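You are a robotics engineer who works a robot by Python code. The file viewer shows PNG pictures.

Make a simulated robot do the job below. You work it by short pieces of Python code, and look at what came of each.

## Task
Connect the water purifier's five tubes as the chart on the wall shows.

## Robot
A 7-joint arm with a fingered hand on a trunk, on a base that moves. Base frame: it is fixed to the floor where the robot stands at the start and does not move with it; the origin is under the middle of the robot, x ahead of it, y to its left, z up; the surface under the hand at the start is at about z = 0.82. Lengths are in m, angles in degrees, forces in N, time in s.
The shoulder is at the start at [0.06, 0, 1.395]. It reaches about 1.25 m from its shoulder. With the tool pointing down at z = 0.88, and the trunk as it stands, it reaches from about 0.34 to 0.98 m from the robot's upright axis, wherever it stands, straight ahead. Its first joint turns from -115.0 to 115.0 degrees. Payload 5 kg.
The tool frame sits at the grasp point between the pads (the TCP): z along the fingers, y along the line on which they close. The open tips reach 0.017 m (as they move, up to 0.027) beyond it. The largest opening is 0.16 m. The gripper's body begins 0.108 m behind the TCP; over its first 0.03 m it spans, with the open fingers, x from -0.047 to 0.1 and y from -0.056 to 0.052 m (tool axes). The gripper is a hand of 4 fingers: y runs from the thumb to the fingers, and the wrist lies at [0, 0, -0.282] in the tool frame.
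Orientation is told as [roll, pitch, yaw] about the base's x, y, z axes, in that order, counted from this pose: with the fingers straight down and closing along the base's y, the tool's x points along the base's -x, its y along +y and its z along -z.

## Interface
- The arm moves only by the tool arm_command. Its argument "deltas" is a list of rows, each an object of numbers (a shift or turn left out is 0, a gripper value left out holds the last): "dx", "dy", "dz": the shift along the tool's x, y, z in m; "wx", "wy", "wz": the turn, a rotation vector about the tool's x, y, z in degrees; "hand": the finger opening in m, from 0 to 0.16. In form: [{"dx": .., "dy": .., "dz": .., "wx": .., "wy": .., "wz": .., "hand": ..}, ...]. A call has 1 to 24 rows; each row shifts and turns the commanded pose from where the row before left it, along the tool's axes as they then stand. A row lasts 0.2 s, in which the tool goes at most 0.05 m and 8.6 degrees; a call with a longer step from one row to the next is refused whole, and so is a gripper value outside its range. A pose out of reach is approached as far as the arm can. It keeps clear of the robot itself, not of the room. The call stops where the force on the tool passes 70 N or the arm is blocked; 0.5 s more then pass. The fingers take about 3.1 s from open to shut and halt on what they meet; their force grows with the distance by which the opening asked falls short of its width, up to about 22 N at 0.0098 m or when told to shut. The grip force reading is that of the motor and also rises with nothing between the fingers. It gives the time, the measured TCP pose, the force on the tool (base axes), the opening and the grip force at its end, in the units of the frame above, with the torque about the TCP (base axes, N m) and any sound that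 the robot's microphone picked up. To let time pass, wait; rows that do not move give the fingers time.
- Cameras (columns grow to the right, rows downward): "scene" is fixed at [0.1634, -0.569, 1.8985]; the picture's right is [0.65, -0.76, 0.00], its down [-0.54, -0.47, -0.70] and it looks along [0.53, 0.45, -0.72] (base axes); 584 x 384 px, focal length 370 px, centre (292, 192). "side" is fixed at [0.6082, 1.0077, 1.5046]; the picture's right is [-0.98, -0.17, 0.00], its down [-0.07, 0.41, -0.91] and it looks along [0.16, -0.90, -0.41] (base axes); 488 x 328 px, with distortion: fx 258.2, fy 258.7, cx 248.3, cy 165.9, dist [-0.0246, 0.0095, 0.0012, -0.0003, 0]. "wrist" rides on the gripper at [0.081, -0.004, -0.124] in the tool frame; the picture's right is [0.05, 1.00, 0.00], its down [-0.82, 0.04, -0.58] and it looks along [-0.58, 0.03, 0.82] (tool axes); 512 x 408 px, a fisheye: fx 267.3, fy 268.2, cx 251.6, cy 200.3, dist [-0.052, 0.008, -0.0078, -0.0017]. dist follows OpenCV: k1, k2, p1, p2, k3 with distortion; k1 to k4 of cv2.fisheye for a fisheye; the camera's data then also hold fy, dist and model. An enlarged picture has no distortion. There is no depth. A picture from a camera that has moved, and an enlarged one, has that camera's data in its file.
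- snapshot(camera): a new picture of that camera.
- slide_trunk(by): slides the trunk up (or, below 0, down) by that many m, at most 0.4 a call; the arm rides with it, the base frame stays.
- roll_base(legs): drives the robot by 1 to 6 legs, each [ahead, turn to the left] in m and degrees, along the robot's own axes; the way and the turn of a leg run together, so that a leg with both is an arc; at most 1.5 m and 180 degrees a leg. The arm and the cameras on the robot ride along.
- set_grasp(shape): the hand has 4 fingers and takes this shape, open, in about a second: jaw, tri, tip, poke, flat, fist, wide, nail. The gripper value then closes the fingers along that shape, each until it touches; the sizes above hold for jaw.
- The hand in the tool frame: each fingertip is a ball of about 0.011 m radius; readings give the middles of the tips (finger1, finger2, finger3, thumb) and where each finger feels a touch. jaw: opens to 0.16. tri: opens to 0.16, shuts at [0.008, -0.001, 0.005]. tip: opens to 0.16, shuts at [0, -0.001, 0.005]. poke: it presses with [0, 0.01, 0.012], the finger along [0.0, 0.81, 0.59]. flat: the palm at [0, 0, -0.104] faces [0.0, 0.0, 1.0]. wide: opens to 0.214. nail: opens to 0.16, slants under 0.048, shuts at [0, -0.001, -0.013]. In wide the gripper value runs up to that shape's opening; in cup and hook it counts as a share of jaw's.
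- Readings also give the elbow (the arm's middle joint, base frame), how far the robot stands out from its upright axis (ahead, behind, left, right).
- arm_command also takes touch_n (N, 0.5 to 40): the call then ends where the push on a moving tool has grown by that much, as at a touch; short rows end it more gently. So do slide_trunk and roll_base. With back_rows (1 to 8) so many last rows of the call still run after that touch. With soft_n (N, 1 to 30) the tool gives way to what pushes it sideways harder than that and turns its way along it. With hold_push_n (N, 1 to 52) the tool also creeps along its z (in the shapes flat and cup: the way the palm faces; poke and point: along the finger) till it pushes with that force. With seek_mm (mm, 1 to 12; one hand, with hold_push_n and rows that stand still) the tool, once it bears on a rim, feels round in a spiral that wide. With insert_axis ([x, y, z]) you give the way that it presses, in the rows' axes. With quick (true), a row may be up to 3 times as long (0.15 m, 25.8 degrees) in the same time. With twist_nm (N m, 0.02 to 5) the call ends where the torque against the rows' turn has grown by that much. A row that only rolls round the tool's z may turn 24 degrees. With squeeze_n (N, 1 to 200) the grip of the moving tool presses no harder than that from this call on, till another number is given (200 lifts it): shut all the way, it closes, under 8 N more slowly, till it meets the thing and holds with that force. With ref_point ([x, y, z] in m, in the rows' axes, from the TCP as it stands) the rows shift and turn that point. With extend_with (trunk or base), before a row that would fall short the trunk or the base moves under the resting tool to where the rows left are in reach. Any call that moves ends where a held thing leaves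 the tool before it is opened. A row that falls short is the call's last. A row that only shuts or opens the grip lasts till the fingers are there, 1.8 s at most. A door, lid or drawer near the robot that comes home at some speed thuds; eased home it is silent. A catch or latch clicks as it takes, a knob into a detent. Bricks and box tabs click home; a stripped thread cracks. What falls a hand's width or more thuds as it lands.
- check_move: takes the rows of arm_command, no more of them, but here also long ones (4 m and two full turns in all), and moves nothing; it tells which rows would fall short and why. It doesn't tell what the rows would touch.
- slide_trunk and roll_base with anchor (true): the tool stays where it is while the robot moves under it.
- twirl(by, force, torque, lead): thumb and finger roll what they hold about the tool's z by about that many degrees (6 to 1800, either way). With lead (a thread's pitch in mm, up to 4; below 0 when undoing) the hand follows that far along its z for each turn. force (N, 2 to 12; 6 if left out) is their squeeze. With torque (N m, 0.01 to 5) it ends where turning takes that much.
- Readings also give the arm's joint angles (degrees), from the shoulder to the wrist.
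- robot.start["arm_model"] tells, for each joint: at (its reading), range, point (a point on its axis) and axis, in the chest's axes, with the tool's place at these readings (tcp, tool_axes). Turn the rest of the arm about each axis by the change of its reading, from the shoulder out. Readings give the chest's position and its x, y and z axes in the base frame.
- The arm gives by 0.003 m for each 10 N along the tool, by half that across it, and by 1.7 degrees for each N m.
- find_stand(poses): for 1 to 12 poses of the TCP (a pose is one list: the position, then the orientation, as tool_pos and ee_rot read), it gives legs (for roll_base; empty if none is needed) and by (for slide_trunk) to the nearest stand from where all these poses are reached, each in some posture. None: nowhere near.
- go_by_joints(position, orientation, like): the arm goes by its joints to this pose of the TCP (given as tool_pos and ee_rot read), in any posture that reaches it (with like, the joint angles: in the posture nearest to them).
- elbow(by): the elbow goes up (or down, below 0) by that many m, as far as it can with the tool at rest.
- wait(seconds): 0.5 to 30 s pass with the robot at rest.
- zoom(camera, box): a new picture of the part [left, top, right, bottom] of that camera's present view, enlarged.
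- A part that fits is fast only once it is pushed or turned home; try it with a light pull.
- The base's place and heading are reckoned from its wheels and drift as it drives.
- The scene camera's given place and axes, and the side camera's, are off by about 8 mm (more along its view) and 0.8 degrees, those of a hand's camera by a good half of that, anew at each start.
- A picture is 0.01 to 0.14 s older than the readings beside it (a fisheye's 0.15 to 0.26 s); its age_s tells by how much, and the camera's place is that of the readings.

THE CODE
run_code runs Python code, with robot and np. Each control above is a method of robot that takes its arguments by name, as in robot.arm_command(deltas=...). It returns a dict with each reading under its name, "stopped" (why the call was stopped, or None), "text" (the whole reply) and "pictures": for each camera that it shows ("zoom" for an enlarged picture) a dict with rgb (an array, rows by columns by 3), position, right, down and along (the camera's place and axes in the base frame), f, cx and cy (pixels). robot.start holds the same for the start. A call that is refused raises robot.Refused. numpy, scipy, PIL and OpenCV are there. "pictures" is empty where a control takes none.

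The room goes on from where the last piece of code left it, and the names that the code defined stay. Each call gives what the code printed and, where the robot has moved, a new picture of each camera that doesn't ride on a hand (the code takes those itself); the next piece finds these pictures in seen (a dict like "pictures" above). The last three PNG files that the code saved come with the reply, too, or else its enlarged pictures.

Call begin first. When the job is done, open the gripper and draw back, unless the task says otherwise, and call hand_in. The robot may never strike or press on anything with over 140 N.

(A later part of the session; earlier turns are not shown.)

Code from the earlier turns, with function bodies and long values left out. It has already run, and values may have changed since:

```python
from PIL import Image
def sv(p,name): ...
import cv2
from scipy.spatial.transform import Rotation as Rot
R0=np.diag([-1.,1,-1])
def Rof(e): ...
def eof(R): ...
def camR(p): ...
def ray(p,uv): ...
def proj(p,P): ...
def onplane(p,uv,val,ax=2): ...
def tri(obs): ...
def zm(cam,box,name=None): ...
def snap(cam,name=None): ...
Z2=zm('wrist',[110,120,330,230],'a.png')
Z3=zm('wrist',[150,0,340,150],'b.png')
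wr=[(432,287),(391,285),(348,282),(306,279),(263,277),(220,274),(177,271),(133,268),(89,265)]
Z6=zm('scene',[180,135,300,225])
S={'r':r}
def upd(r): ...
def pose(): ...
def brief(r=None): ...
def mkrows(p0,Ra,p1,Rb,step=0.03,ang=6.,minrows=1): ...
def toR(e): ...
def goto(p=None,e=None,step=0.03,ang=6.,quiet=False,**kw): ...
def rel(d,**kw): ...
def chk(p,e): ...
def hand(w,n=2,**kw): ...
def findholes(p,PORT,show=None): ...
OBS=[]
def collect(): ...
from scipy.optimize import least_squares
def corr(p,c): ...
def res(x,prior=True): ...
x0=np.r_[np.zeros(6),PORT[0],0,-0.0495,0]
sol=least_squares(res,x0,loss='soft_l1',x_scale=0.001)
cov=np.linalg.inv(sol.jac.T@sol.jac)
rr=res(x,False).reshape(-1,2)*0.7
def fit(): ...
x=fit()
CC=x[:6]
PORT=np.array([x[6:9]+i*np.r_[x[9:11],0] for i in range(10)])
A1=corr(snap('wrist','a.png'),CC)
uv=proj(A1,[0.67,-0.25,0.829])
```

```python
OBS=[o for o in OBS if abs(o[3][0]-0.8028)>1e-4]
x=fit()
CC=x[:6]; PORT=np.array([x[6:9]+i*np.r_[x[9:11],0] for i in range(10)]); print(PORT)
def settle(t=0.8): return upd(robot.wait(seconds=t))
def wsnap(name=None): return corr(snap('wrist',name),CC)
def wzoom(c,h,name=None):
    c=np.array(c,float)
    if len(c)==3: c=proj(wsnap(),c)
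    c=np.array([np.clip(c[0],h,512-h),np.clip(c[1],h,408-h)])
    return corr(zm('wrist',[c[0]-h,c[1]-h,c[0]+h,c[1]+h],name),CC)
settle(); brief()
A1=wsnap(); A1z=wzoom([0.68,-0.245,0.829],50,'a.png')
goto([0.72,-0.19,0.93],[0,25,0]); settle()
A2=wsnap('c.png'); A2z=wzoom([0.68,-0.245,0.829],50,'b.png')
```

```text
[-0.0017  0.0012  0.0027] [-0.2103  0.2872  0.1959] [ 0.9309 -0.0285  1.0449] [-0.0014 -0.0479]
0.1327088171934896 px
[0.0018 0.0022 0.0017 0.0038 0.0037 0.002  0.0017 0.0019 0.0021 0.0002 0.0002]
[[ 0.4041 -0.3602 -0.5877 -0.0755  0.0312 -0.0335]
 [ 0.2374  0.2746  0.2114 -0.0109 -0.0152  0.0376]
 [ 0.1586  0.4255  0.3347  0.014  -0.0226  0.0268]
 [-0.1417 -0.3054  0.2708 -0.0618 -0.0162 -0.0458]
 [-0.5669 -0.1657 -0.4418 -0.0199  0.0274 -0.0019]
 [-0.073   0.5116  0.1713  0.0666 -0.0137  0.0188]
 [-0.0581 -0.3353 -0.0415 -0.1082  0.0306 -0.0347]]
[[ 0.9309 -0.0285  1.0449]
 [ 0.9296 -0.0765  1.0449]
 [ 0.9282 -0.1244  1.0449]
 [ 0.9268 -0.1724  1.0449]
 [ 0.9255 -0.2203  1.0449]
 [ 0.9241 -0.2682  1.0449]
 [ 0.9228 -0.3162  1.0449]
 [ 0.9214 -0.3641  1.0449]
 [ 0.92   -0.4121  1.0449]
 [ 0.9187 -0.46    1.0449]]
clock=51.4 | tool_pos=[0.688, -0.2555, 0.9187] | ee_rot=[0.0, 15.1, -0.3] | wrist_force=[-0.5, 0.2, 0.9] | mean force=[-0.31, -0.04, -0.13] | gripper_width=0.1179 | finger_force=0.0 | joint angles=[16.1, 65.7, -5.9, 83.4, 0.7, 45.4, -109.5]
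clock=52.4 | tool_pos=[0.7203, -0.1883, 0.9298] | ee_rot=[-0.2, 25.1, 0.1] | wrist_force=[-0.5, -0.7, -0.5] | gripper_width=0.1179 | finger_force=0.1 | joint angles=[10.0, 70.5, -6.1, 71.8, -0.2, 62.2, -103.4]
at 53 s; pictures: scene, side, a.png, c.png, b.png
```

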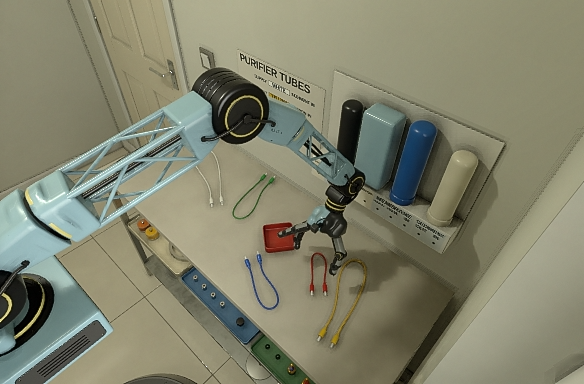

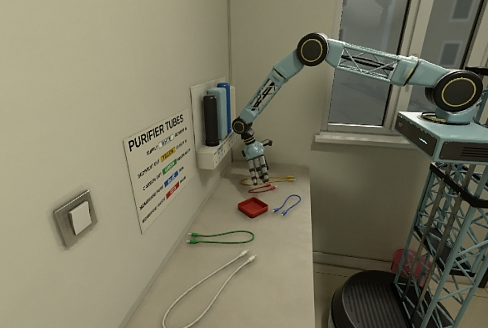

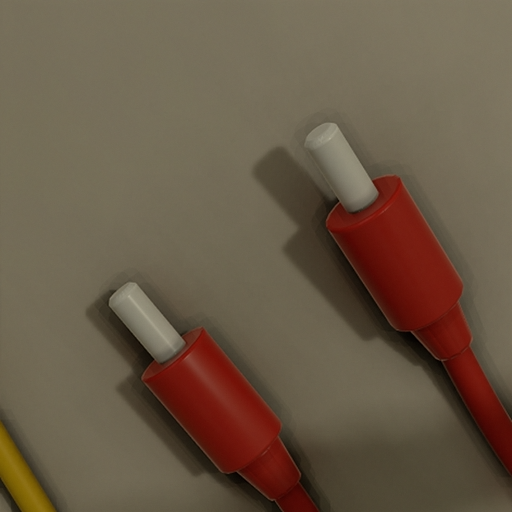

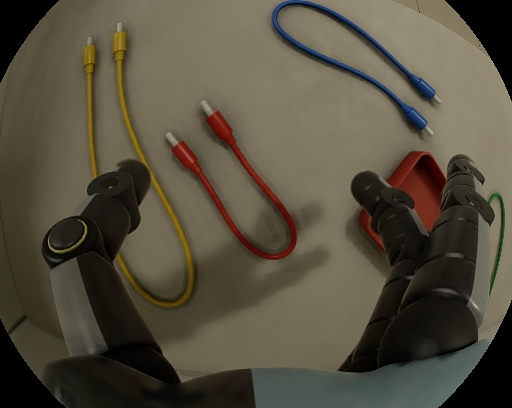

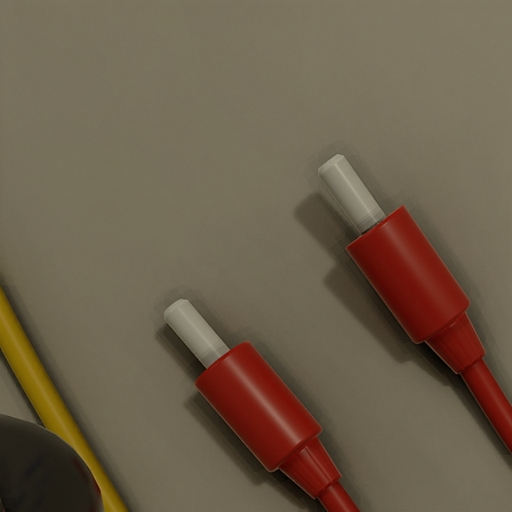

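```python
a,_=tri([(A1z,(321,135)),(A2z,(330,161))]); print(a,_)
b,_=tri([(A1z,(122,294)),(A2z,(175,306))]); print(b,_)
c,_=tri([(A1z,(455,350)),(A2z,(470,365))]); print(c,_)
zz=0.829
P=lambda uv: onplane(A2z,uv,zz)
tip=P((330,161)); f1,f2=P((346,248)),P((403,206)); r1,r2=P((417,343)),P((470,303)); e=P((470,365))
print('stem',np.linalg.norm(tip-(f1+f2)/2),'dia',np.linalg.norm(f1-f2),np.linalg.norm(r1-r2),'sleeve',np.linalg.norm((f1+f2-r1-r2)/2),'boot',np.linalg.norm((r1+r2)/2-e),'stemdia',np.linalg.norm(P((338,202))-P((364,186))))
print(tip,(f1+f2)/2,(r1+r2)/2,e)
def plen(p,pts,z=0.824):
    Q=np.array([onplane(p,u,z) for u in pts]); return np.linalg.norm(np.diff(Q,axis=0),axis=1).sum()
print('red',plen(A2,[(201,175),(220,205),(240,237),(258,252),(275,257),(290,250),(293,232),(286,215),(265,190),(234,146)]))
print('yellow',plen(Z3,[(88,210),(105,280),(125,360),(150,405),(170,424),(188,426),(200,410),(197,380),(175,330),(140,260),(121,203)]))
print('blue',plen(Z3,[(392,212),(360,180),(320,147),(290,130),(270,132),(259,155),(265,180),(290,203),(340,222),(376,250)]))
print('white',plen(Z6,[(169,268),(160,220),(140,185),(110,140),(97,100),(105,72),(135,58),(170,68),(195,105),(207,180),(212,262)]))
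print('green',plen(Z6,[(381,193),(335,237),(285,285),(263,330),(268,350),(295,357),(330,340),(360,305),(375,260),(395,228),(417,207)]))
```

```text
[ 0.6556 -0.2349  0.8345] [0.0, 0.0]
[ 0.685  -0.2681  0.828 ] [0.0, 0.0]
[ 0.6939 -0.2057  0.8248] [0.0003, 0.0003]
stem 0.015634615423483683 dia 0.014676934585734755 0.013985146255674007 sleeve 0.023879510046295193 boot 0.010255468772527452 stemdia 0.006307188160243702
[ 0.6546 -0.2359  0.829 ] [ 0.6671 -0.2265  0.829 ] [ 0.6858 -0.2116  0.829 ] [ 0.6942 -0.2058  0.829 ]
red 0.25152106050127443
yellow 0.5873069396814676
blue 0.3666396642342622
white 0.6894783899660147
green 0.4761591908211314
at 53 s; pictures: none, as the robot has not moved
```

```python
def unit(v): v=np.array(v,float); return v/np.linalg.norm(v)
PROF=[(0,0.0024),(0.001,0.00318),(0.016,0.00318),(0.016,0.007),(0.040,0.007),(0.040,0.0052),(0.050,0.004)]
def circ(tip,d,s,r,n=32):
    a=unit(np.cross(d,[0.13,0.21,1])); b=np.cross(d,a); t=np.linspace(0,2*np.pi,n,endpoint=False)
    return tip-d*s+r*(np.outer(np.cos(t),a)+np.outer(np.sin(t),b))
def overlay(p,plugs=(),pts=(),name=None,holes=(),gain=1.0):
    im=np.clip(np.asarray(p['rgb']).astype(float)*gain,0,255).astype(np.uint8).copy()
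    for tip,d in plugs:
        for i,j in [(0,2),(3,4),(5,6)]:
            Q=np.vstack([circ(tip,d,*PROF[k]) for k in range(i,j+1)])
            h=cv2.convexHull(proj(p,Q).astype(np.float32))
            cv2.polylines(im,[(h*16).astype(np.int32)],True,(0,255,255),1,cv2.LINE_AA,4)
    for P in holes:
        h=proj(p,circ(np.array(P),np.array([1.,0,0]),0,0.004)); cv2.polylines(im,[(h*16).astype(np.int32)],True,(255,0,255),1,cv2.LINE_AA,4)
    for P in pts:
        u=proj(p,P); cv2.drawMarker(im,(int(round(u[0])),int(round(u[1]))),(255,0,255),cv2.MARKER_CROSS,9,1)
    if name: Image.fromarray(im).save(name)
    return im
tipL,_=tri([(A1z,(122,294)),(A2z,(175,306))]); endL,_=tri([(A1z,(288,490)),(A2z,(328,490))]); print(tipL,endL,_,np.linalg.norm(tipL-endL))
dL=unit(tipL-endL); print(dL,np.degrees(np.arctan2(dL[1],dL[0])))
Image.fromarray(np.hstack([overlay(p,[(tipL,dL),(a,unit(a-c))]) for p in (A1z,A2z)])).save('a.png')
PIN=np.array([0,-0.001,0.005])
def Rg(psi,th=45,phi=0,el=0):
    return Rot.from_euler('z',psi,degrees=True).as_matrix()@Rot.from_euler('y',-el,degrees=True).as_matrix()@Rot.from_euler('x',phi,degrees=True).as_matrix()@Rot.from_euler('y',-th,degrees=True).as_matrix()@R0
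psi=np.degrees(np.arctan2(dL[1],dL[0])); G=tipL-dL*0.033; G[2]=0.832
R=Rg(psi,45,4)
def chkpath(way):
    p0,Ra=pose(); rows=[]
    for p,R in way:
        R=toR(R); rows+=mkrows(p0,Ra,np.array(p,float),R,0.2,25); p0,Ra=np.array(p,float),R
    r=robot.check_move(deltas=rows); print(len(rows),r['text']); return r
chkpath([([0.68,-0.25,0.95],Rg(psi,0)),(G+[0,0,0.06],R),(G-R@PIN,R)])
```

```text
[ 0.685  -0.2681  0.828 ] [ 0.722  -0.2355  0.8271] [0.0004, 0.0004] 0.049267430314274586
[-0.7504 -0.6607  0.0175] -138.635473708487
9 every row is in reach
fingertips at the last pose, as now bent (base frame): [[0.819, -0.319, 0.834], [0.755, -0.302, 0.837], [0.785, -0.345, 0.876], [0.662, -0.193, 0.828]]
at 53 s; pictures: scene, side, a.png
```

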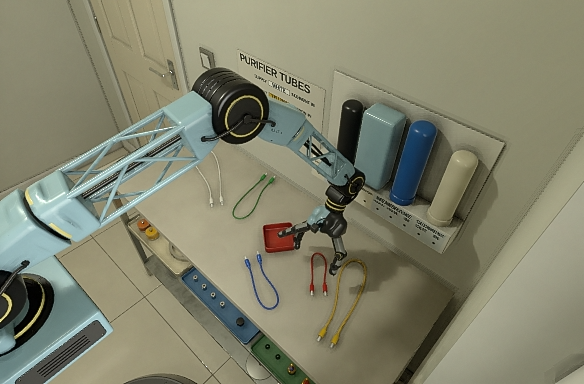

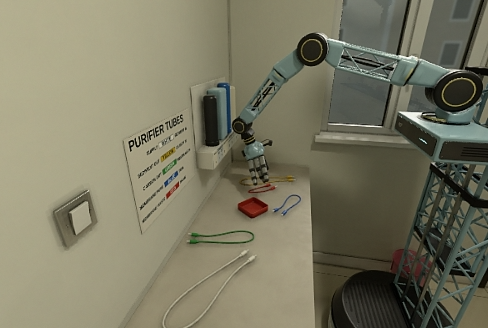

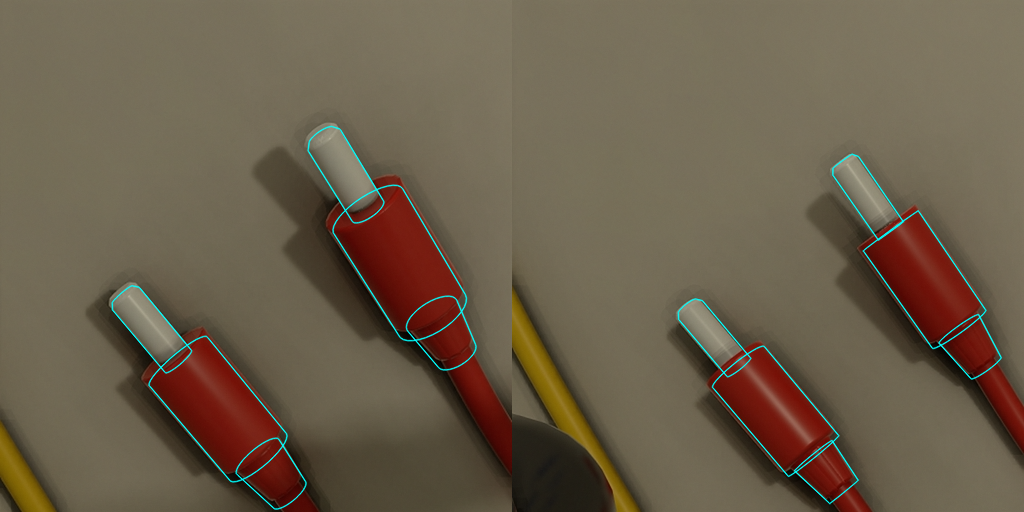

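```python
PROF=[(0,0.0024),(0.001,0.00318),(0.015,0.00318),(0.015,0.0071),(0.039,0.0071),(0.039,0.0052),(0.049,0.004)]
goto([0.66,-0.25,0.95],Rg(0,0),quiet=True)
goto([0.66,-0.25,0.95],Rg(-70,0),quiet=True)
goto([0.66,-0.25,0.95],Rg(psi,0),quiet=True)
hand(0.026)
G=tipL-dL*0.032; G[2]=0.832
goto(G-R@PIN+[-0.06,0,0.05],R); settle()
zm('side',[190,100,310,210],'a.png'); zm('scene',[270,140,420,310],'b.png'); wsnap('c.png')
```

```text
clock=64.8 | tool_pos=[0.6511, -0.2457, 0.8844] | ee_rot=[5.7, -45.0, -142.7] | wrist_force=[-0.8, 0.0, -0.8] | gripper_width=0.0251 | finger_force=0.0 | joint angles=[-23.8, 92.0, -53.6, 77.8, 29.6, 60.5, 28.7]
at 66 s; pictures: scene, side, a.png, b.png, c.png
```

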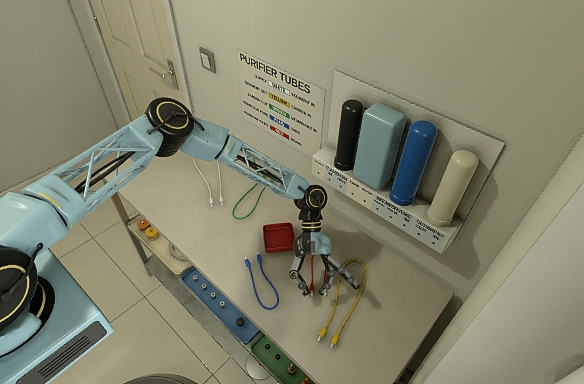

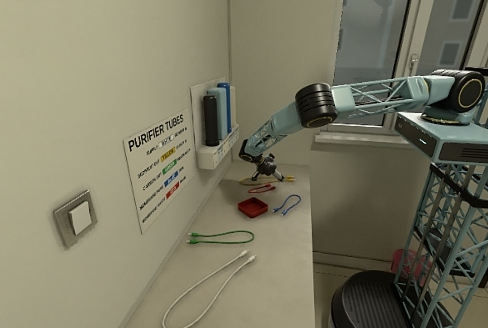

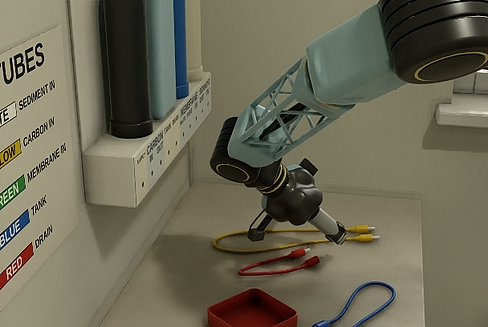

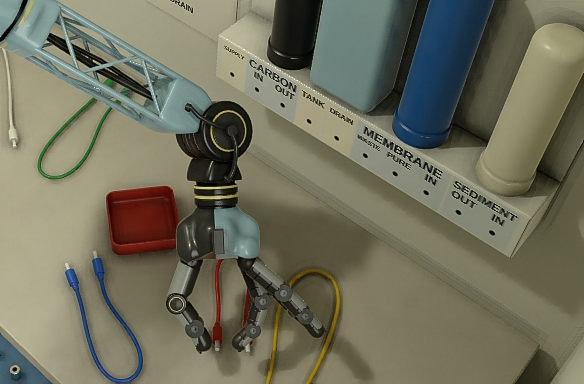

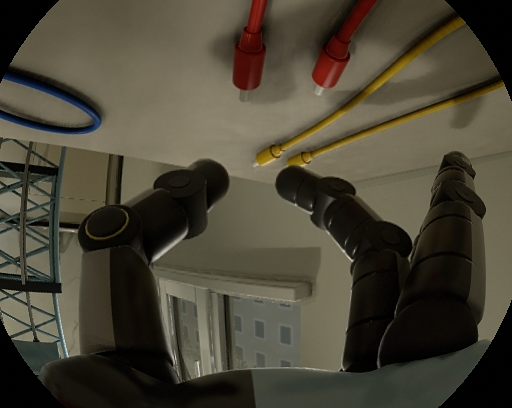

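```python
goto(G-R@PIN+[0,0,0.025],R,step=0.015); settle(); brief()
w=wzoom([252,150],75); overlay(w,[(tipL,dL)],[pose()[0]+pose()[1]@PIN,G],'a.png',gain=1.4)
zm('side',[190,100,310,210],'b.png'); print(S['r']['fingertips'])
```

```text
clock=67.0 | tool_pos=[0.7141, -0.2449, 0.8595] | ee_rot=[5.6, -44.9, -142.6] | wrist_force=[0.6, -0.3, -1.2] | gripper_width=0.0251 | finger_force=0.0 | joint angles=[-18.3, 96.4, -54.0, 61.9, 27.8, 68.3, 33.4]
clock=67.8 | tool_pos=[0.7143, -0.2446, 0.8597] | ee_rot=[5.6, -44.8, -142.6] | wrist_force=[-0.3, -0.4, -0.5] | mean force=[0.02, -0.35, 0.06] | gripper_width=0.0251 | finger_force=0.0 | joint angles=[-18.4, 96.3, -54.0, 62.0, 27.8, 68.2, 33.3]
[[0.0296, 0.1211, -0.0118], [0.0001, 0.0226, 0.0061], [-0.0309, 0.1243, -0.0151], [0.0004, -0.0261, 0.0044]]
at 68 s; pictures: scene, side, a.png, b.png
```

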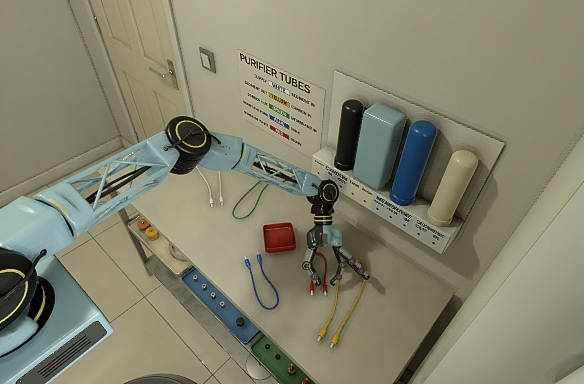

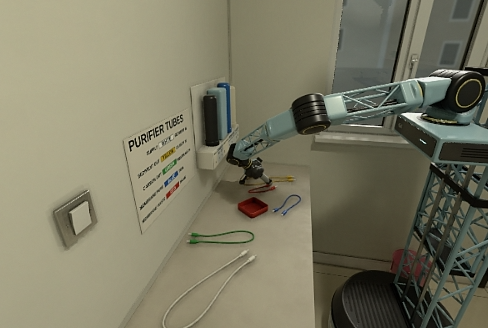

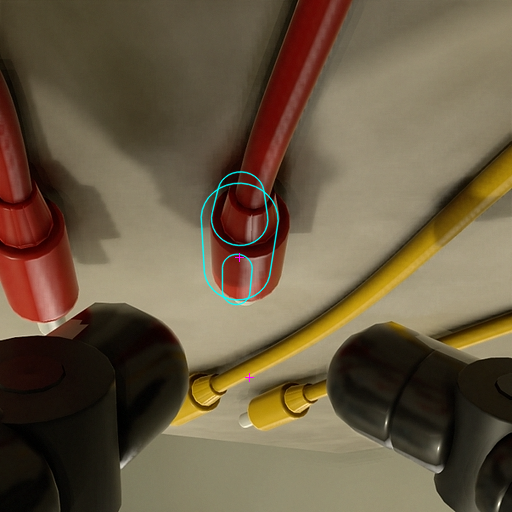

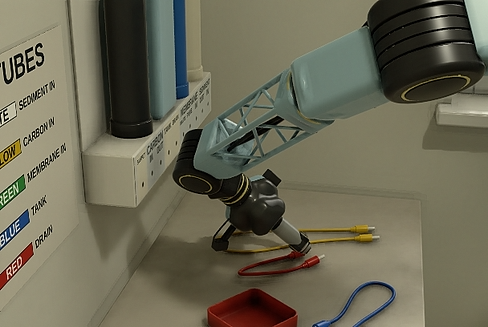

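```python
rel([0,0,-0.018],step=0.006)
r=rel([0,0,-0.014],step=0.002,touch_n=2.5); print(r['text'])
settle(); brief(); p0,Rn=pose(); print(p0+np.array(S['r']['fingertips'])@Rn.T)
w=wzoom([252,180],60); overlay(w,[(tipL,dL)],[pose()[0]+pose()[1]@PIN,G],'a.png',gain=1.4)
zm('scene',[285,240,365,305],'b.png')
```

```text
clock=68.9 | tool_pos=[0.713, -0.2469, 0.8436] | ee_rot=[5.7, -45.0, -142.6] | wrist_force=[-0.2, -0.3, -0.2] | gripper_width=0.0251 | finger_force=0.1 | joint angles=[-18.0, 98.4, -54.7, 60.0, 29.3, 68.6, 33.7]
clock=70.1 | stopped=stopped in row 4: the force on the tool changed by as much as was asked; the commanded pose now lies on the row's line, as far along as the tool got | tool_pos=[0.7134, -0.2445, 0.8406] | ee_rot=[5.4, -44.9, -142.7] | wrist_force=[0.0, 0.5, 2.0] | gripper_width=0.025 | finger_force=0.1 | joint angles=[-17.8, 98.6, -54.6, 59.6, 29.2, 68.7, 33.9]
    touch [None, None, None, [0.0064, -0.029, 0.0186]]
clock: 70.1
tool_pos: [0.7134, -0.2445, 0.8406]
ee_rot: [5.4, -44.9, -142.7]
wrist_force: [0.0, 0.5, 2.0]
wrist_torque: [-0.01, 0.1, -0.01]
gripper_width: 0.025
finger_force: 0.1
shape: tip
fingertips: [[0.0296, 0.1211, -0.0118], [0.0001, 0.0226, 0.0061], [-0.0309, 0.1243, -0.0151], [0.0001, -0.0254, 0.0045]]
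touch: [-, -, -, [0.0064, -0.029, 0.0186]]
joint angles: [-17.8, 98.6, -54.6, 59.6, 29.2, 68.7, 33.9]
elbow: [0.5381, 0.1175, 1.2949]
joints allow a turn about the tool's z of: [130.0, -240.0]
trunk travel left (down, up): [-0.749, 0.241]
robot x, y, heading: [0.0003, -0.0027, -0.1]
stands out: [0.913, 0.31, 0.35, 0.36]
chest position: [-0.0004, -0.0008, 1.3946]
chest axes: [[1.0, 0.0, -0.0001], [0.0, 1.0, -0.0001], [0.0001, 0.0001, 1.0]]
stopped in row 4: the force on the tool changed by as much as was asked; the commanded pose now lies on the row's line, as far along as the tool got
clock=70.9 | tool_pos=[0.7136, -0.2443, 0.8407] | ee_rot=[5.5, -44.9, -142.7] | wrist_force=[0.3, 0.3, 1.0] | mean force=[0.15, -0.15, 0.46] | gripper_width=0.0261 | finger_force=0.0 | joint angles=[-17.9, 98.5, -54.6, 59.7, 29.2, 68.7, 33.9]
    touch [None, None, None, [0.0066, -0.03, 0.0178]]
[[ 0.8158 -0.3166  0.8363]
 [ 0.7254 -0.2643  0.8379]
 [ 0.7854 -0.3433  0.8816]
 [ 0.6944 -0.227   0.8366]]
at 71 s; pictures: scene, side, a.png, b.png
```

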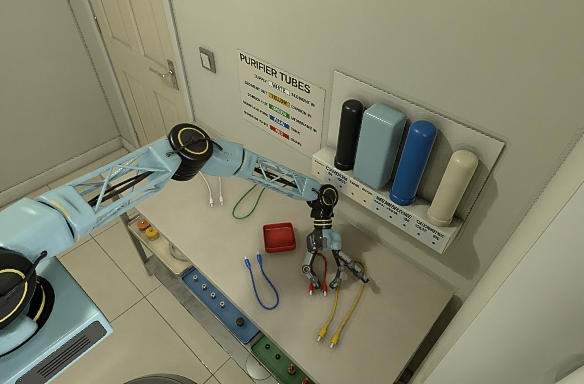

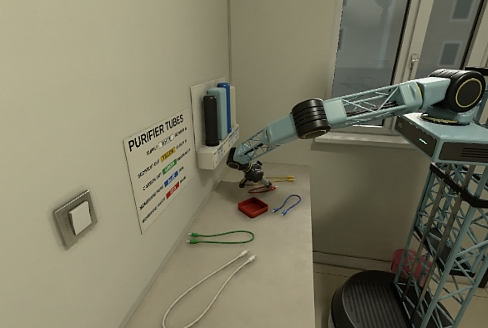

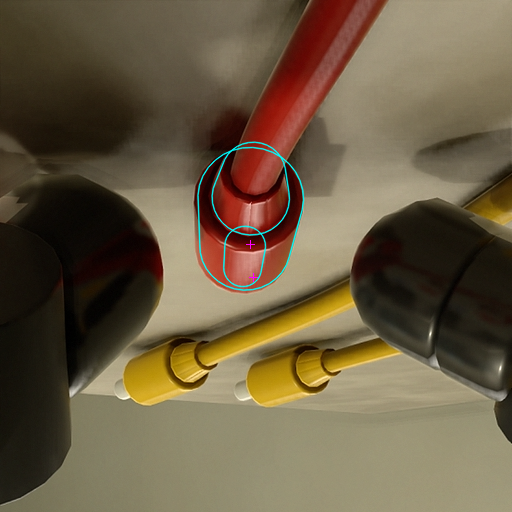

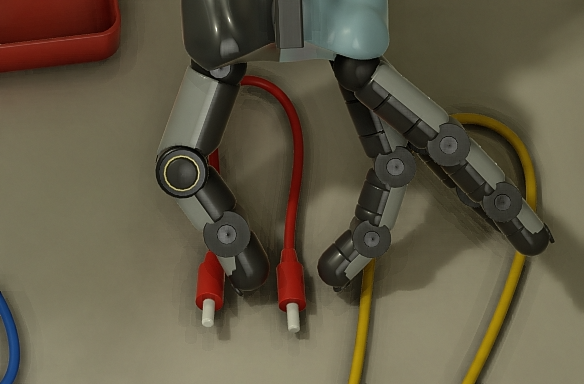

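```python
r=upd(robot.arm_command(deltas=mkrows(pose()[0],pose()[1],pose()[0]+[0,0,-0.002],pose()[1],0.001)))
brief()
r=hand(0.0,2,squeeze_n=10); settle(); print(S['r']['text'])
p0,Rn=pose(); print(p0+np.array(S['r']['fingertips'])@Rn.T)
w=wzoom([252,180],60); overlay(w,[(tipL,dL)],[pose()[0]+pose()[1]@PIN],'a.png',gain=1.4)
zm('scene',[285,255,365,305],'b.png')
```

```text
clock=71.6 | tool_pos=[0.7148, -0.2437, 0.8398] | ee_rot=[5.5, -44.9, -142.7] | wrist_force=[0.5, 0.4, 2.4] | gripper_width=0.0257 | finger_force=0.0 | joint angles=[-17.9, 98.6, -54.5, 59.7, 29.2, 68.7, 33.9]
    touch [None, None, None, [0.0067, -0.0284, 0.0177]]
clock: 74.3
tool_pos: [0.7135, -0.2447, 0.8397]
ee_rot: [6.4, -44.8, -143.1]
wrist_force: [0.0, -0.1, 5.7]
mean force: [0.21, -0.37, 3.76]
wrist_torque: [-0.23, -0.28, 0.07]
gripper_width: 0.0063
finger_force: 10.7
shape: tip
fingertips: [[0.0301, 0.108, -0.0012], [0.0003, 0.0124, 0.0058], [-0.0303, 0.0978, 0.0037], [0.0002, -0.0146, 0.0042]]
touch: [[0.0359, 0.1067, 0.0052], [0.0032, 0.0059, 0.0095], -, [0.0039, -0.006, 0.0075]]
joint angles: [-18.2, 98.5, -54.6, 60.1, 29.3, 68.1, 34.2]
elbow: [0.5378, 0.1205, 1.2959]
trunk travel left (down, up): [-0.749, 0.241]
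robot x, y, heading: [0.0003, -0.0027, -0.1]
stands out: [0.911, 0.31, 0.35, 0.35]
chest position: [-0.0005, -0.0007, 1.3947]
chest axes: [[1.0, 0.0, 0.0001], [0.0, 1.0, -0.0002], [-0.0001, 0.0002, 1.0]]
[[ 0.8024 -0.312   0.8279]
 [ 0.719  -0.2568  0.8364]
 [ 0.759  -0.3326  0.8662]
 [ 0.7019 -0.2358  0.8354]]
at 74 s; pictures: scene, side, a.png, b.png
```

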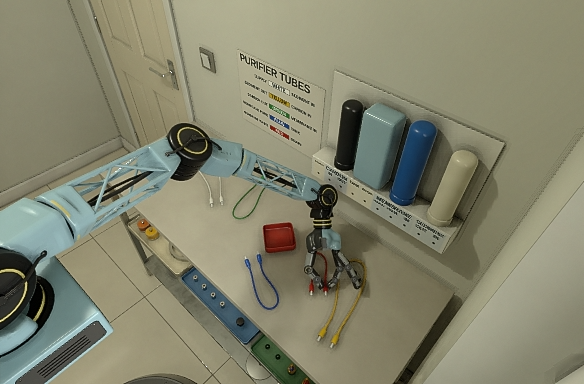

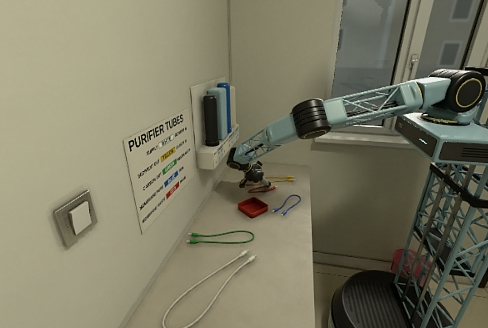

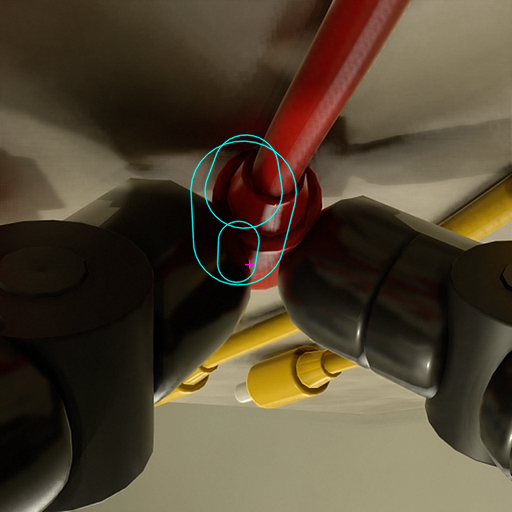

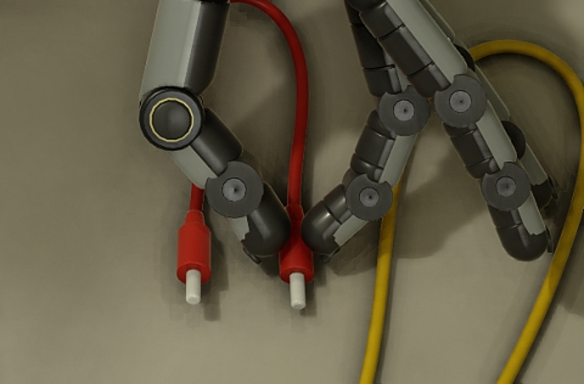

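```python
rel([0,0,0.015],step=0.003); settle(1.5); print(S['r']['text'])
w=wzoom([252,180],60); overlay(w,[],[pose()[0]+pose()[1]@PIN],'a.png',gain=1.4)
zm('scene',[285,255,365,305],'b.png'); zm('side',[245,165,295,200],'c.png')
```

```text
clock=76.0 | stopped=stopped in row 6: the held thing left the tool; the commanded pose is now the measured one | tool_pos=[0.7138, -0.245, 0.8495] | ee_rot=[5.6, -44.9, -142.6] | wrist_force=[0.3, 0.3, 0.3] | gripper_width=0.0 | finger_force=4.7 | joint angles=[-18.2, 97.7, -54.5, 60.7, 28.9, 68.5, 33.6]
clock: 77.5
tool_pos: [0.7138, -0.245, 0.8495]
ee_rot: [5.6, -44.9, -142.6]
wrist_force: [0.5, -0.8, -0.8]
mean force: [0.08, 0.08, -0.17]
wrist_torque: [-0.01, 0.0, 0.0]
gripper_width: 0.0
finger_force: 9.8
shape: tip
fingertips: [[0.0307, 0.0971, 0.0043], [0.0008, 0.0076, 0.0062], [-0.0301, 0.095, 0.0041], [-0.0006, -0.0084, 0.0041]]
joint angles: [-18.2, 97.7, -54.5, 60.7, 28.9, 68.5, 33.6]
elbow: [0.5398, 0.1202, 1.3036]
trunk travel left (down, up): [-0.749, 0.241]
robot x, y, heading: [0.0003, -0.0027, -0.1]
stands out: [0.913, 0.31, 0.35, 0.35]
chest position: [-0.0003, -0.0008, 1.3947]
chest axes: [[1.0, 0.0, -0.0001], [0.0, 1.0, -0.0001], [0.0001, 0.0001, 1.0]]
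at 77 s; pictures: scene, side, a.png, b.png, c.png
```

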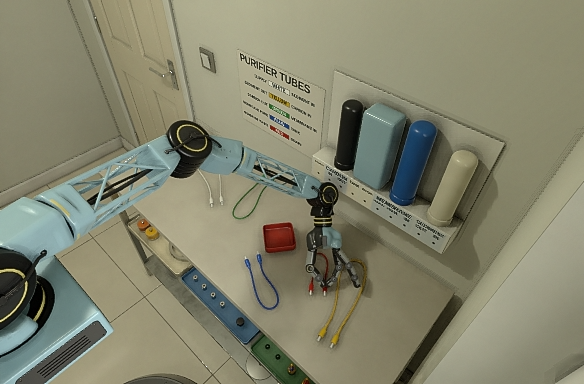

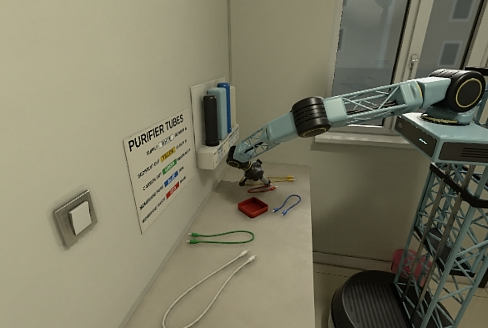

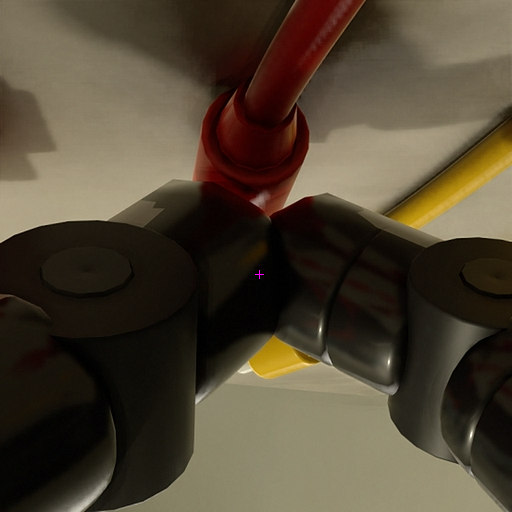

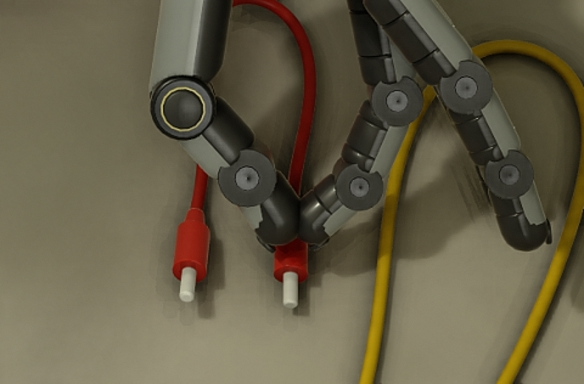

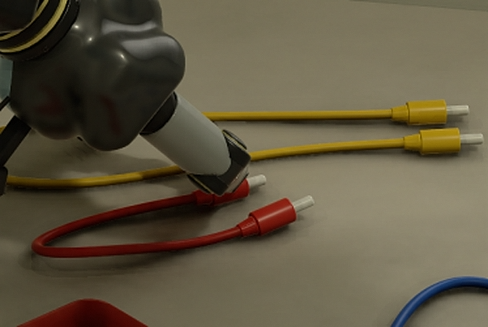

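```python
hand(0.02,1)
rel([-0.03,0,0.06],step=0.015); settle()
SC=robot.start['pictures']['scene']
def czoom(cam,P,h,name=None):
    base=robot.start['pictures'][cam]; u=proj(base,np.array(P,float)); Hh,Ww=base['rgb'].shape[:2]; a=Ww/Hh
    return zm(cam,[u[0]-h*a,u[1]-h,u[0]+h*a,u[1]+h],name)
def big(p,k=2,crop=None,gain=1.0):
    im=np.asarray(p['rgb']) if isinstance(p,dict) else p
    if crop: im=im[crop[1]:crop[3],crop[0]:crop[2]]
    im=np.clip(im.astype(float)*gain,0,255).astype(np.uint8)
    return cv2.resize(im,None,fx=k,fy=k,interpolation=cv2.INTER_CUBIC)
ims=[]
hand(0.014); settle(); print(S['r']['fingertips'],S['r']['gripper_width']); ims.append(big(czoom('scene',pose()[0],20),1,gain=1.5))
hand(0.006); settle(); print(S['r']['fingertips'],S['r']['gripper_width']); ims.append(big(czoom('scene',pose()[0],20),1,gain=1.5))
upd(robot.set_grasp(shape='nail'))
for w in (0.046,0.026,0.014,0.006):
    hand(w); settle(); print(w,S['r']['fingertips'],S['r']['gripper_width']); ims.append(big(czoom('scene',pose()[0],20),1,gain=1.5))
Image.fromarray(np.vstack([np.hstack(ims[:3]),np.hstack(ims[3:])])).save('a.png')
```

```text
clock=79.9 | tool_pos=[0.6835, -0.2429, 0.91] | ee_rot=[5.7, -44.9, -142.5] | wrist_force=[-0.2, -0.4, 0.0] | gripper_width=0.0195 | finger_force=0.0 | joint angles=[-22.4, 90.9, -54.4, 73.3, 27.8, 64.4, 29.5]
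[[0.0304, 0.1242, -0.0139], [-0.0001, 0.0171, 0.0062], [-0.0298, 0.1235, -0.0148], [0.0002, -0.0187, 0.004]] 0.0144
[[0.0298, 0.1231, -0.0133], [-0.0005, 0.0131, 0.0065], [-0.0293, 0.1253, -0.0137], [-0.0003, -0.0158, 0.0041]] 0.005
0.046 [[0.03, 0.1247, -0.0158], [-0.0002, 0.0328, -0.011], [-0.0298, 0.1221, -0.012], [-0.0005, -0.0363, -0.0139]] 0.0471
0.026 [[0.0296, 0.1223, -0.0132], [-0.0004, 0.0227, -0.0119], [-0.0302, 0.1247, -0.0148], [-0.0002, -0.0262, -0.0137]] 0.0257
0.014 [[0.0306, 0.1227, -0.0119], [-0.0007, 0.0178, -0.0123], [-0.0306, 0.1241, -0.0139], [0.0003, -0.0202, -0.014]] 0.0138
0.006 [[0.0298, 0.1234, -0.0144], [-0.0003, 0.0138, -0.0117], [-0.0299, 0.1157, -0.006], [0.0001, -0.0152, -0.0134]] 0.0058
at 97 s; pictures: scene, side, a.png
```

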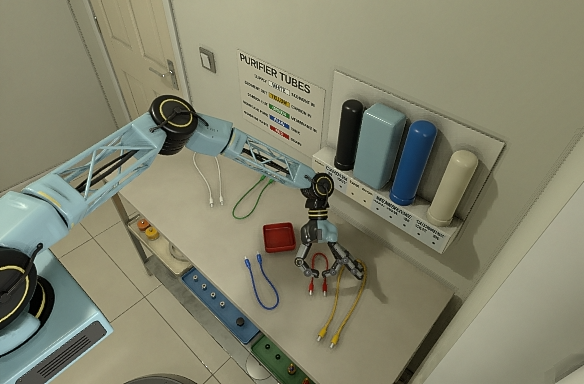

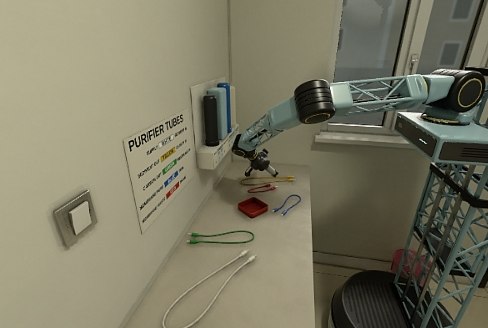

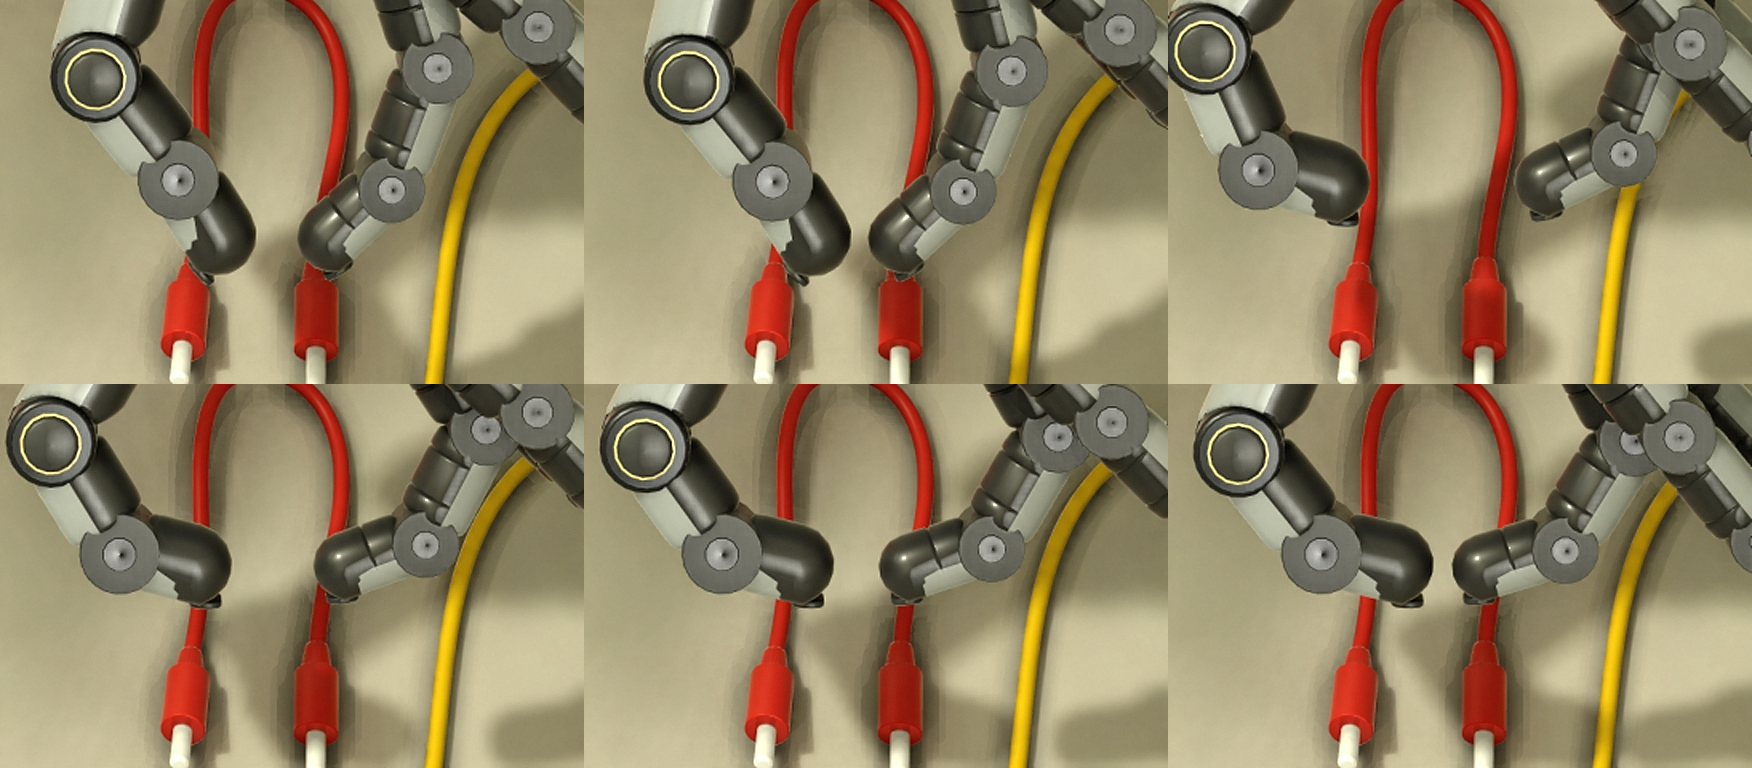

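```python
upd(robot.set_grasp(shape='tip'))
for w,sq in ((0.02,4),(0.0,3),(0.0,5),(0.001,10),(0.0,22),(0.024,5)):
    hand(w,2,squeeze_n=sq); settle(1.0); print(w,sq,S['r']['fingertips'],S['r']['gripper_width'],S['r']['finger_force'])
R=Rg(psi,40,0.5)
goto(G-R@PIN+[0,0,0.03],R,step=0.015); settle(); brief()
w=wzoom([252,150],75); overlay(w,[(tipL,dL)],[pose()[0]+pose()[1]@PIN,G],'a.png',gain=1.4)
czoom('scene',G,25,'b.png')
```

```text
0.02 4 [[0.0296, 0.1245, -0.0147], [0.0001, 0.0197, 0.0067], [-0.0304, 0.1231, -0.0138], [-0.0007, -0.0229, 0.0042]] 0.0206 0.0
0.0 3 [[0.0301, 0.1112, -0.0031], [-0.0001, 0.0096, 0.0061], [-0.0308, 0.1109, -0.0038], [-0.0004, -0.0107, 0.0041]] 0.0 3.3
0.0 5 [[0.0298, 0.1018, 0.0013], [0.0006, 0.0095, 0.0056], [-0.0306, 0.1, 0.0028], [-0.0004, -0.0107, 0.0041]] 0.0 5.1
0.001 10 [[0.0302, 0.0952, 0.0036], [0.0006, 0.0095, 0.0056], [-0.0295, 0.0943, 0.0039], [-0.0001, -0.0092, 0.004]] 0.0 9.9
0.0 22 [[0.0302, 0.0952, 0.0036], [-0.0006, 0.0079, 0.006], [-0.0295, 0.0943, 0.0039], [0.0002, -0.0088, 0.0033]] 0.0 21.7
0.024 5 [[0.0302, 0.1252, -0.0154], [0.0003, 0.0221, 0.0069], [-0.0313, 0.124, -0.0142], [-0.0003, -0.0242, 0.0032]] 0.0235 0.0
clock=123.3 | tool_pos=[0.7123, -0.2456, 0.8654] | ee_rot=[0.4, -40.4, -139.1] | wrist_force=[-0.8, -0.3, -0.2] | gripper_width=0.0233 | finger_force=0.1 | joint angles=[-16.8, 93.1, -51.9, 64.7, 29.8, 66.4, 28.1]
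clock=124.1 | tool_pos=[0.7121, -0.2454, 0.8658] | ee_rot=[0.6, -40.2, -139.2] | wrist_force=[0.1, 0.3, 0.2] | mean force=[0.03, -0.02, -0.08] | gripper_width=0.0233 | finger_force=0.1 | joint angles=[-16.9, 92.9, -51.9, 64.9, 29.9, 66.1, 28.0]
at 124 s; pictures: scene, side, a.png, b.png
```

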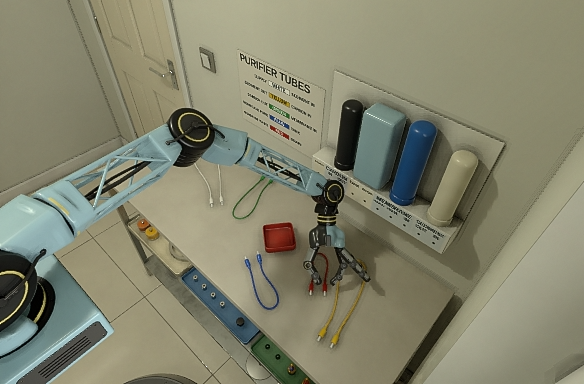

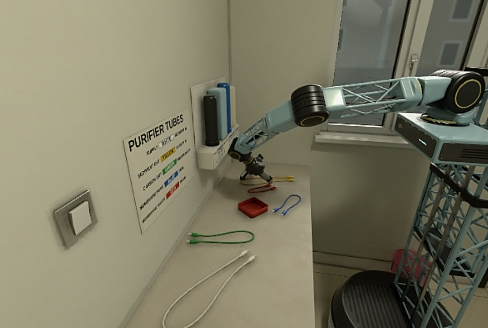

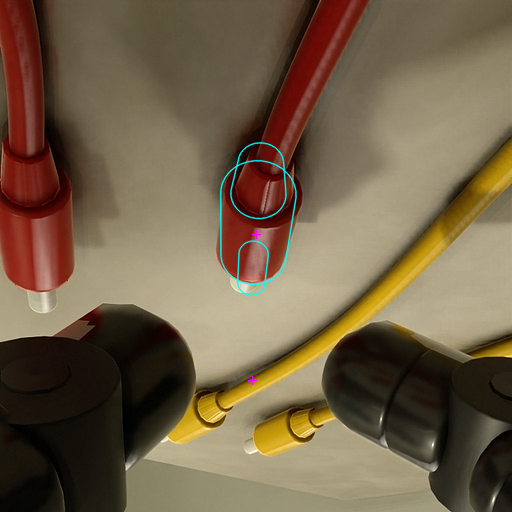

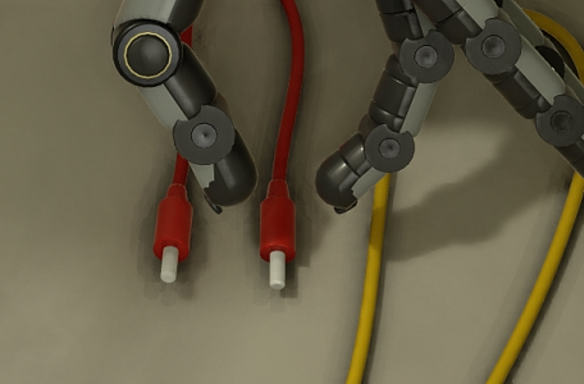

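```python
def tips():
    p0,Rn=pose(); return p0+np.array(S['r']['fingertips'])@Rn.T
goto(G-R@PIN+[0,0,0.009],Rg(psi-2,40,0),step=0.006)
r=rel([0,0,-0.012],step=0.002,touch_n=4); settle(); brief(); print(tips())
r=hand(0.0,2,squeeze_n=3); settle(); brief(); print(S['r']['fingertips']); print(tips())
w=wzoom([252,180],50); overlay(w,[],[pose()[0]+pose()[1]@PIN],'a.png',gain=1.4)
czoom('scene',G,20,'b.png')
```

```text
clock=125.3 | tool_pos=[0.7119, -0.2464, 0.8458] | ee_rot=[0.3, -40.0, -140.4] | wrist_force=[-0.5, 0.0, -0.6] | gripper_width=0.0233 | finger_force=0.1 | joint angles=[-15.3, 94.7, -51.2, 62.0, 30.3, 67.1, 29.8]
clock=126.9 | stopped=stopped in row 6: the force on the tool changed by as much as was asked; the commanded pose now lies on the row's line, as far along as the tool got | tool_pos=[0.7147, -0.2462, 0.8386] | ee_rot=[0.6, -39.8, -140.7] | wrist_force=[-0.7, 0.8, 1.2] | gripper_width=0.0241 | finger_force=0.0 | joint angles=[-15.1, 95.1, -51.0, 61.5, 30.4, 66.8, 30.2]
clock=127.7 | tool_pos=[0.7131, -0.2455, 0.8389] | ee_rot=[0.3, -39.7, -140.5] | wrist_force=[0.7, 0.2, 0.8] | mean force=[0.13, -0.1, 1.02] | gripper_width=0.0242 | finger_force=0.0 | joint angles=[-15.1, 95.0, -50.9, 61.7, 30.3, 66.7, 30.1]
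[[ 0.8162 -0.3194  0.8312]
 [ 0.724  -0.2652  0.8335]
 [ 0.7807 -0.3504  0.8703]
 [ 0.6949 -0.228   0.8358]]
clock=130.1 | tool_pos=[0.7141, -0.247, 0.841] | ee_rot=[1.1, -39.6, -141.0] | wrist_force=[1.1, -0.6, 2.9] | mean force=[1.57, -0.6, 2.66] | gripper_width=0.0068 | finger_force=3.0 | joint angles=[-15.4, 94.9, -51.0, 62.2, 30.4, 66.1, 30.3]
    touch [[0.0357, 0.1164, -0.0007], [0.0036, 0.0032, 0.0093], None, [0.0033, -0.0081, 0.0092]]
[[0.0299, 0.1161, -0.0068], [0.0002, 0.0123, 0.0061], [-0.0303, 0.1101, -0.0043], [-0.0004, -0.0181, 0.0042]]
[[ 0.8094 -0.319   0.8289]
 [ 0.7191 -0.2589  0.8364]
 [ 0.7684 -0.3446  0.8653]
 [ 0.7003 -0.235   0.8378]]
at 130 s; pictures: scene, side, a.png, b.png
```

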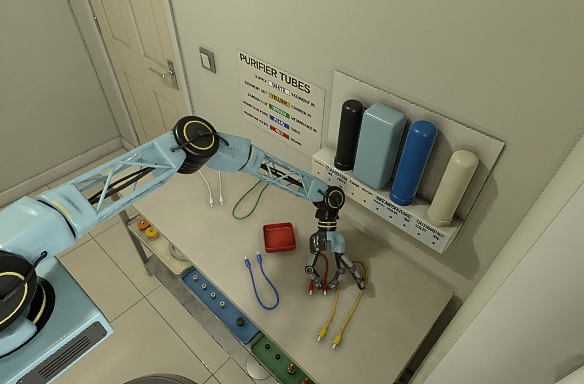

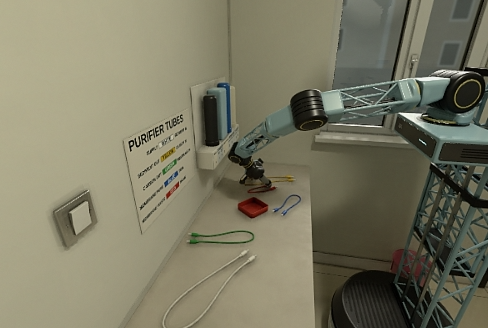

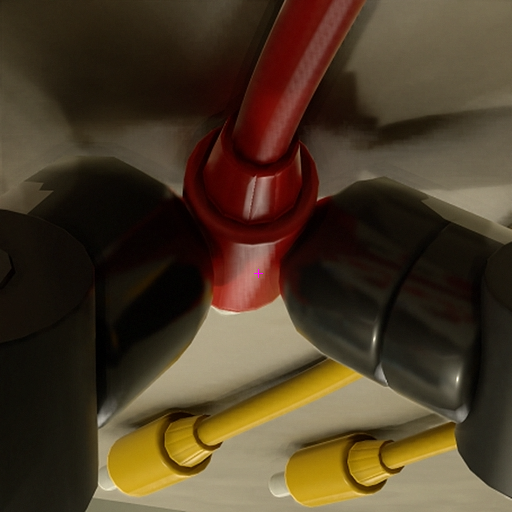

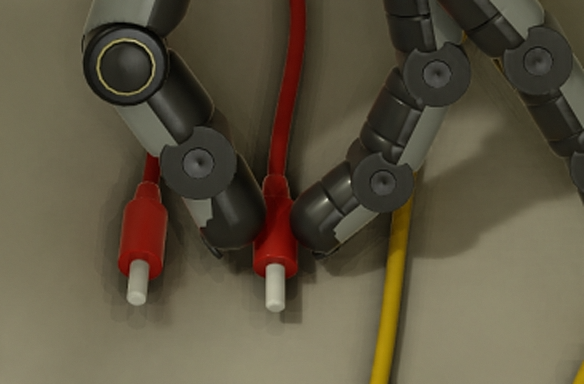

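```python
def step(d,n=1,still=2,**kw):
    p0,Rn=pose(); dd=Rn.T@np.array(d,float)/n
    rows=[dict(dx=float(dd[0]),dy=float(dd[1]),dz=float(dd[2]))]*n+[{}]*0+[dict(dx=0.)]*still
    return upd(robot.arm_command(deltas=rows,**kw))
for i in range(4):
    step([0,0,-0.0015],still=3); brief(); print(S['r']['fingertips'], tips()[:,2])
w=wzoom([252,180],50); overlay(w,[],[pose()[0]+pose()[1]@PIN],'a.png',gain=1.4)
czoom('scene',G,20,'b.png')
```

```text
clock=130.9 | tool_pos=[0.7124, -0.2473, 0.8397] | ee_rot=[1.3, -39.7, -141.3] | wrist_force=[0.3, -0.8, 6.3] | mean force=[0.63, -1.0, 5.97] | gripper_width=0.0068 | finger_force=3.0 | joint angles=[-15.5, 95.0, -51.1, 62.2, 30.4, 66.0, 30.5]
    touch [[0.0356, 0.1156, -0.001], [0.0022, 0.0039, 0.0088], None, [0.0038, -0.01, 0.0097]]
[[0.0299, 0.1161, -0.0068], [0.0002, 0.0123, 0.0061], [-0.0303, 0.1101, -0.0043], [-0.0004, -0.0181, 0.0042]] [0.8279 0.8351 0.8643 0.8364]
clock=131.8 | tool_pos=[0.7125, -0.2475, 0.8396] | ee_rot=[1.3, -39.6, -141.2] | wrist_force=[-0.8, 0.7, 10.3] | mean force=[-0.36, 0.78, 10.34] | gripper_width=0.0069 | finger_force=2.7 | joint angles=[-15.4, 95.0, -51.1, 62.1, 30.4, 66.1, 30.6]
    touch [[0.0367, 0.1157, -0.0012], [0.0027, 0.0039, 0.0088], None, [0.0049, -0.0138, 0.0131]]
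[[0.0299, 0.1161, -0.0068], [0.0002, 0.0123, 0.0061], [-0.0303, 0.1101, -0.0043], [-0.0004, -0.0181, 0.0042]] [0.8278 0.835  0.8642 0.8363]
clock=132.7 | tool_pos=[0.7125, -0.2473, 0.8395] | ee_rot=[1.5, -39.7, -141.2] | wrist_force=[-1.2, -0.9, 13.0] | mean force=[-0.7, -0.85, 13.29] | gripper_width=0.0069 | finger_force=3.4 | joint angles=[-15.4, 95.1, -51.1, 62.0, 30.3, 66.1, 30.7]
    touch [[0.0359, 0.1164, -0.0007], [0.0028, 0.0035, 0.0094], None, [0.0059, -0.0147, 0.0152]]
[[0.0299, 0.1161, -0.0068], [0.0002, 0.0123, 0.0061], [-0.0303, 0.1101, -0.0043], [-0.0004, -0.0181, 0.0042]] [0.828  0.8349 0.8644 0.8362]
clock=133.6 | tool_pos=[0.7123, -0.2472, 0.8394] | ee_rot=[1.5, -39.7, -141.2] | wrist_force=[0.3, -0.4, 15.5] | mean force=[-0.44, -0.4, 15.92] | gripper_width=0.0074 | finger_force=3.2 | joint angles=[-15.4, 95.1, -51.1, 62.0, 30.3, 66.1, 30.7]
    touch [[0.0357, 0.1158, -0.0005], [0.0023, 0.0053, 0.0091], None, [0.0055, -0.0158, 0.0148]]
[[0.0298, 0.1159, -0.0077], [0.0002, 0.0123, 0.0061], [-0.0303, 0.1101, -0.0043], [-0.0004, -0.0181, 0.0042]] [0.8286 0.8348 0.8643 0.8361]
at 134 s; pictures: scene, side, a.png, b.png
```

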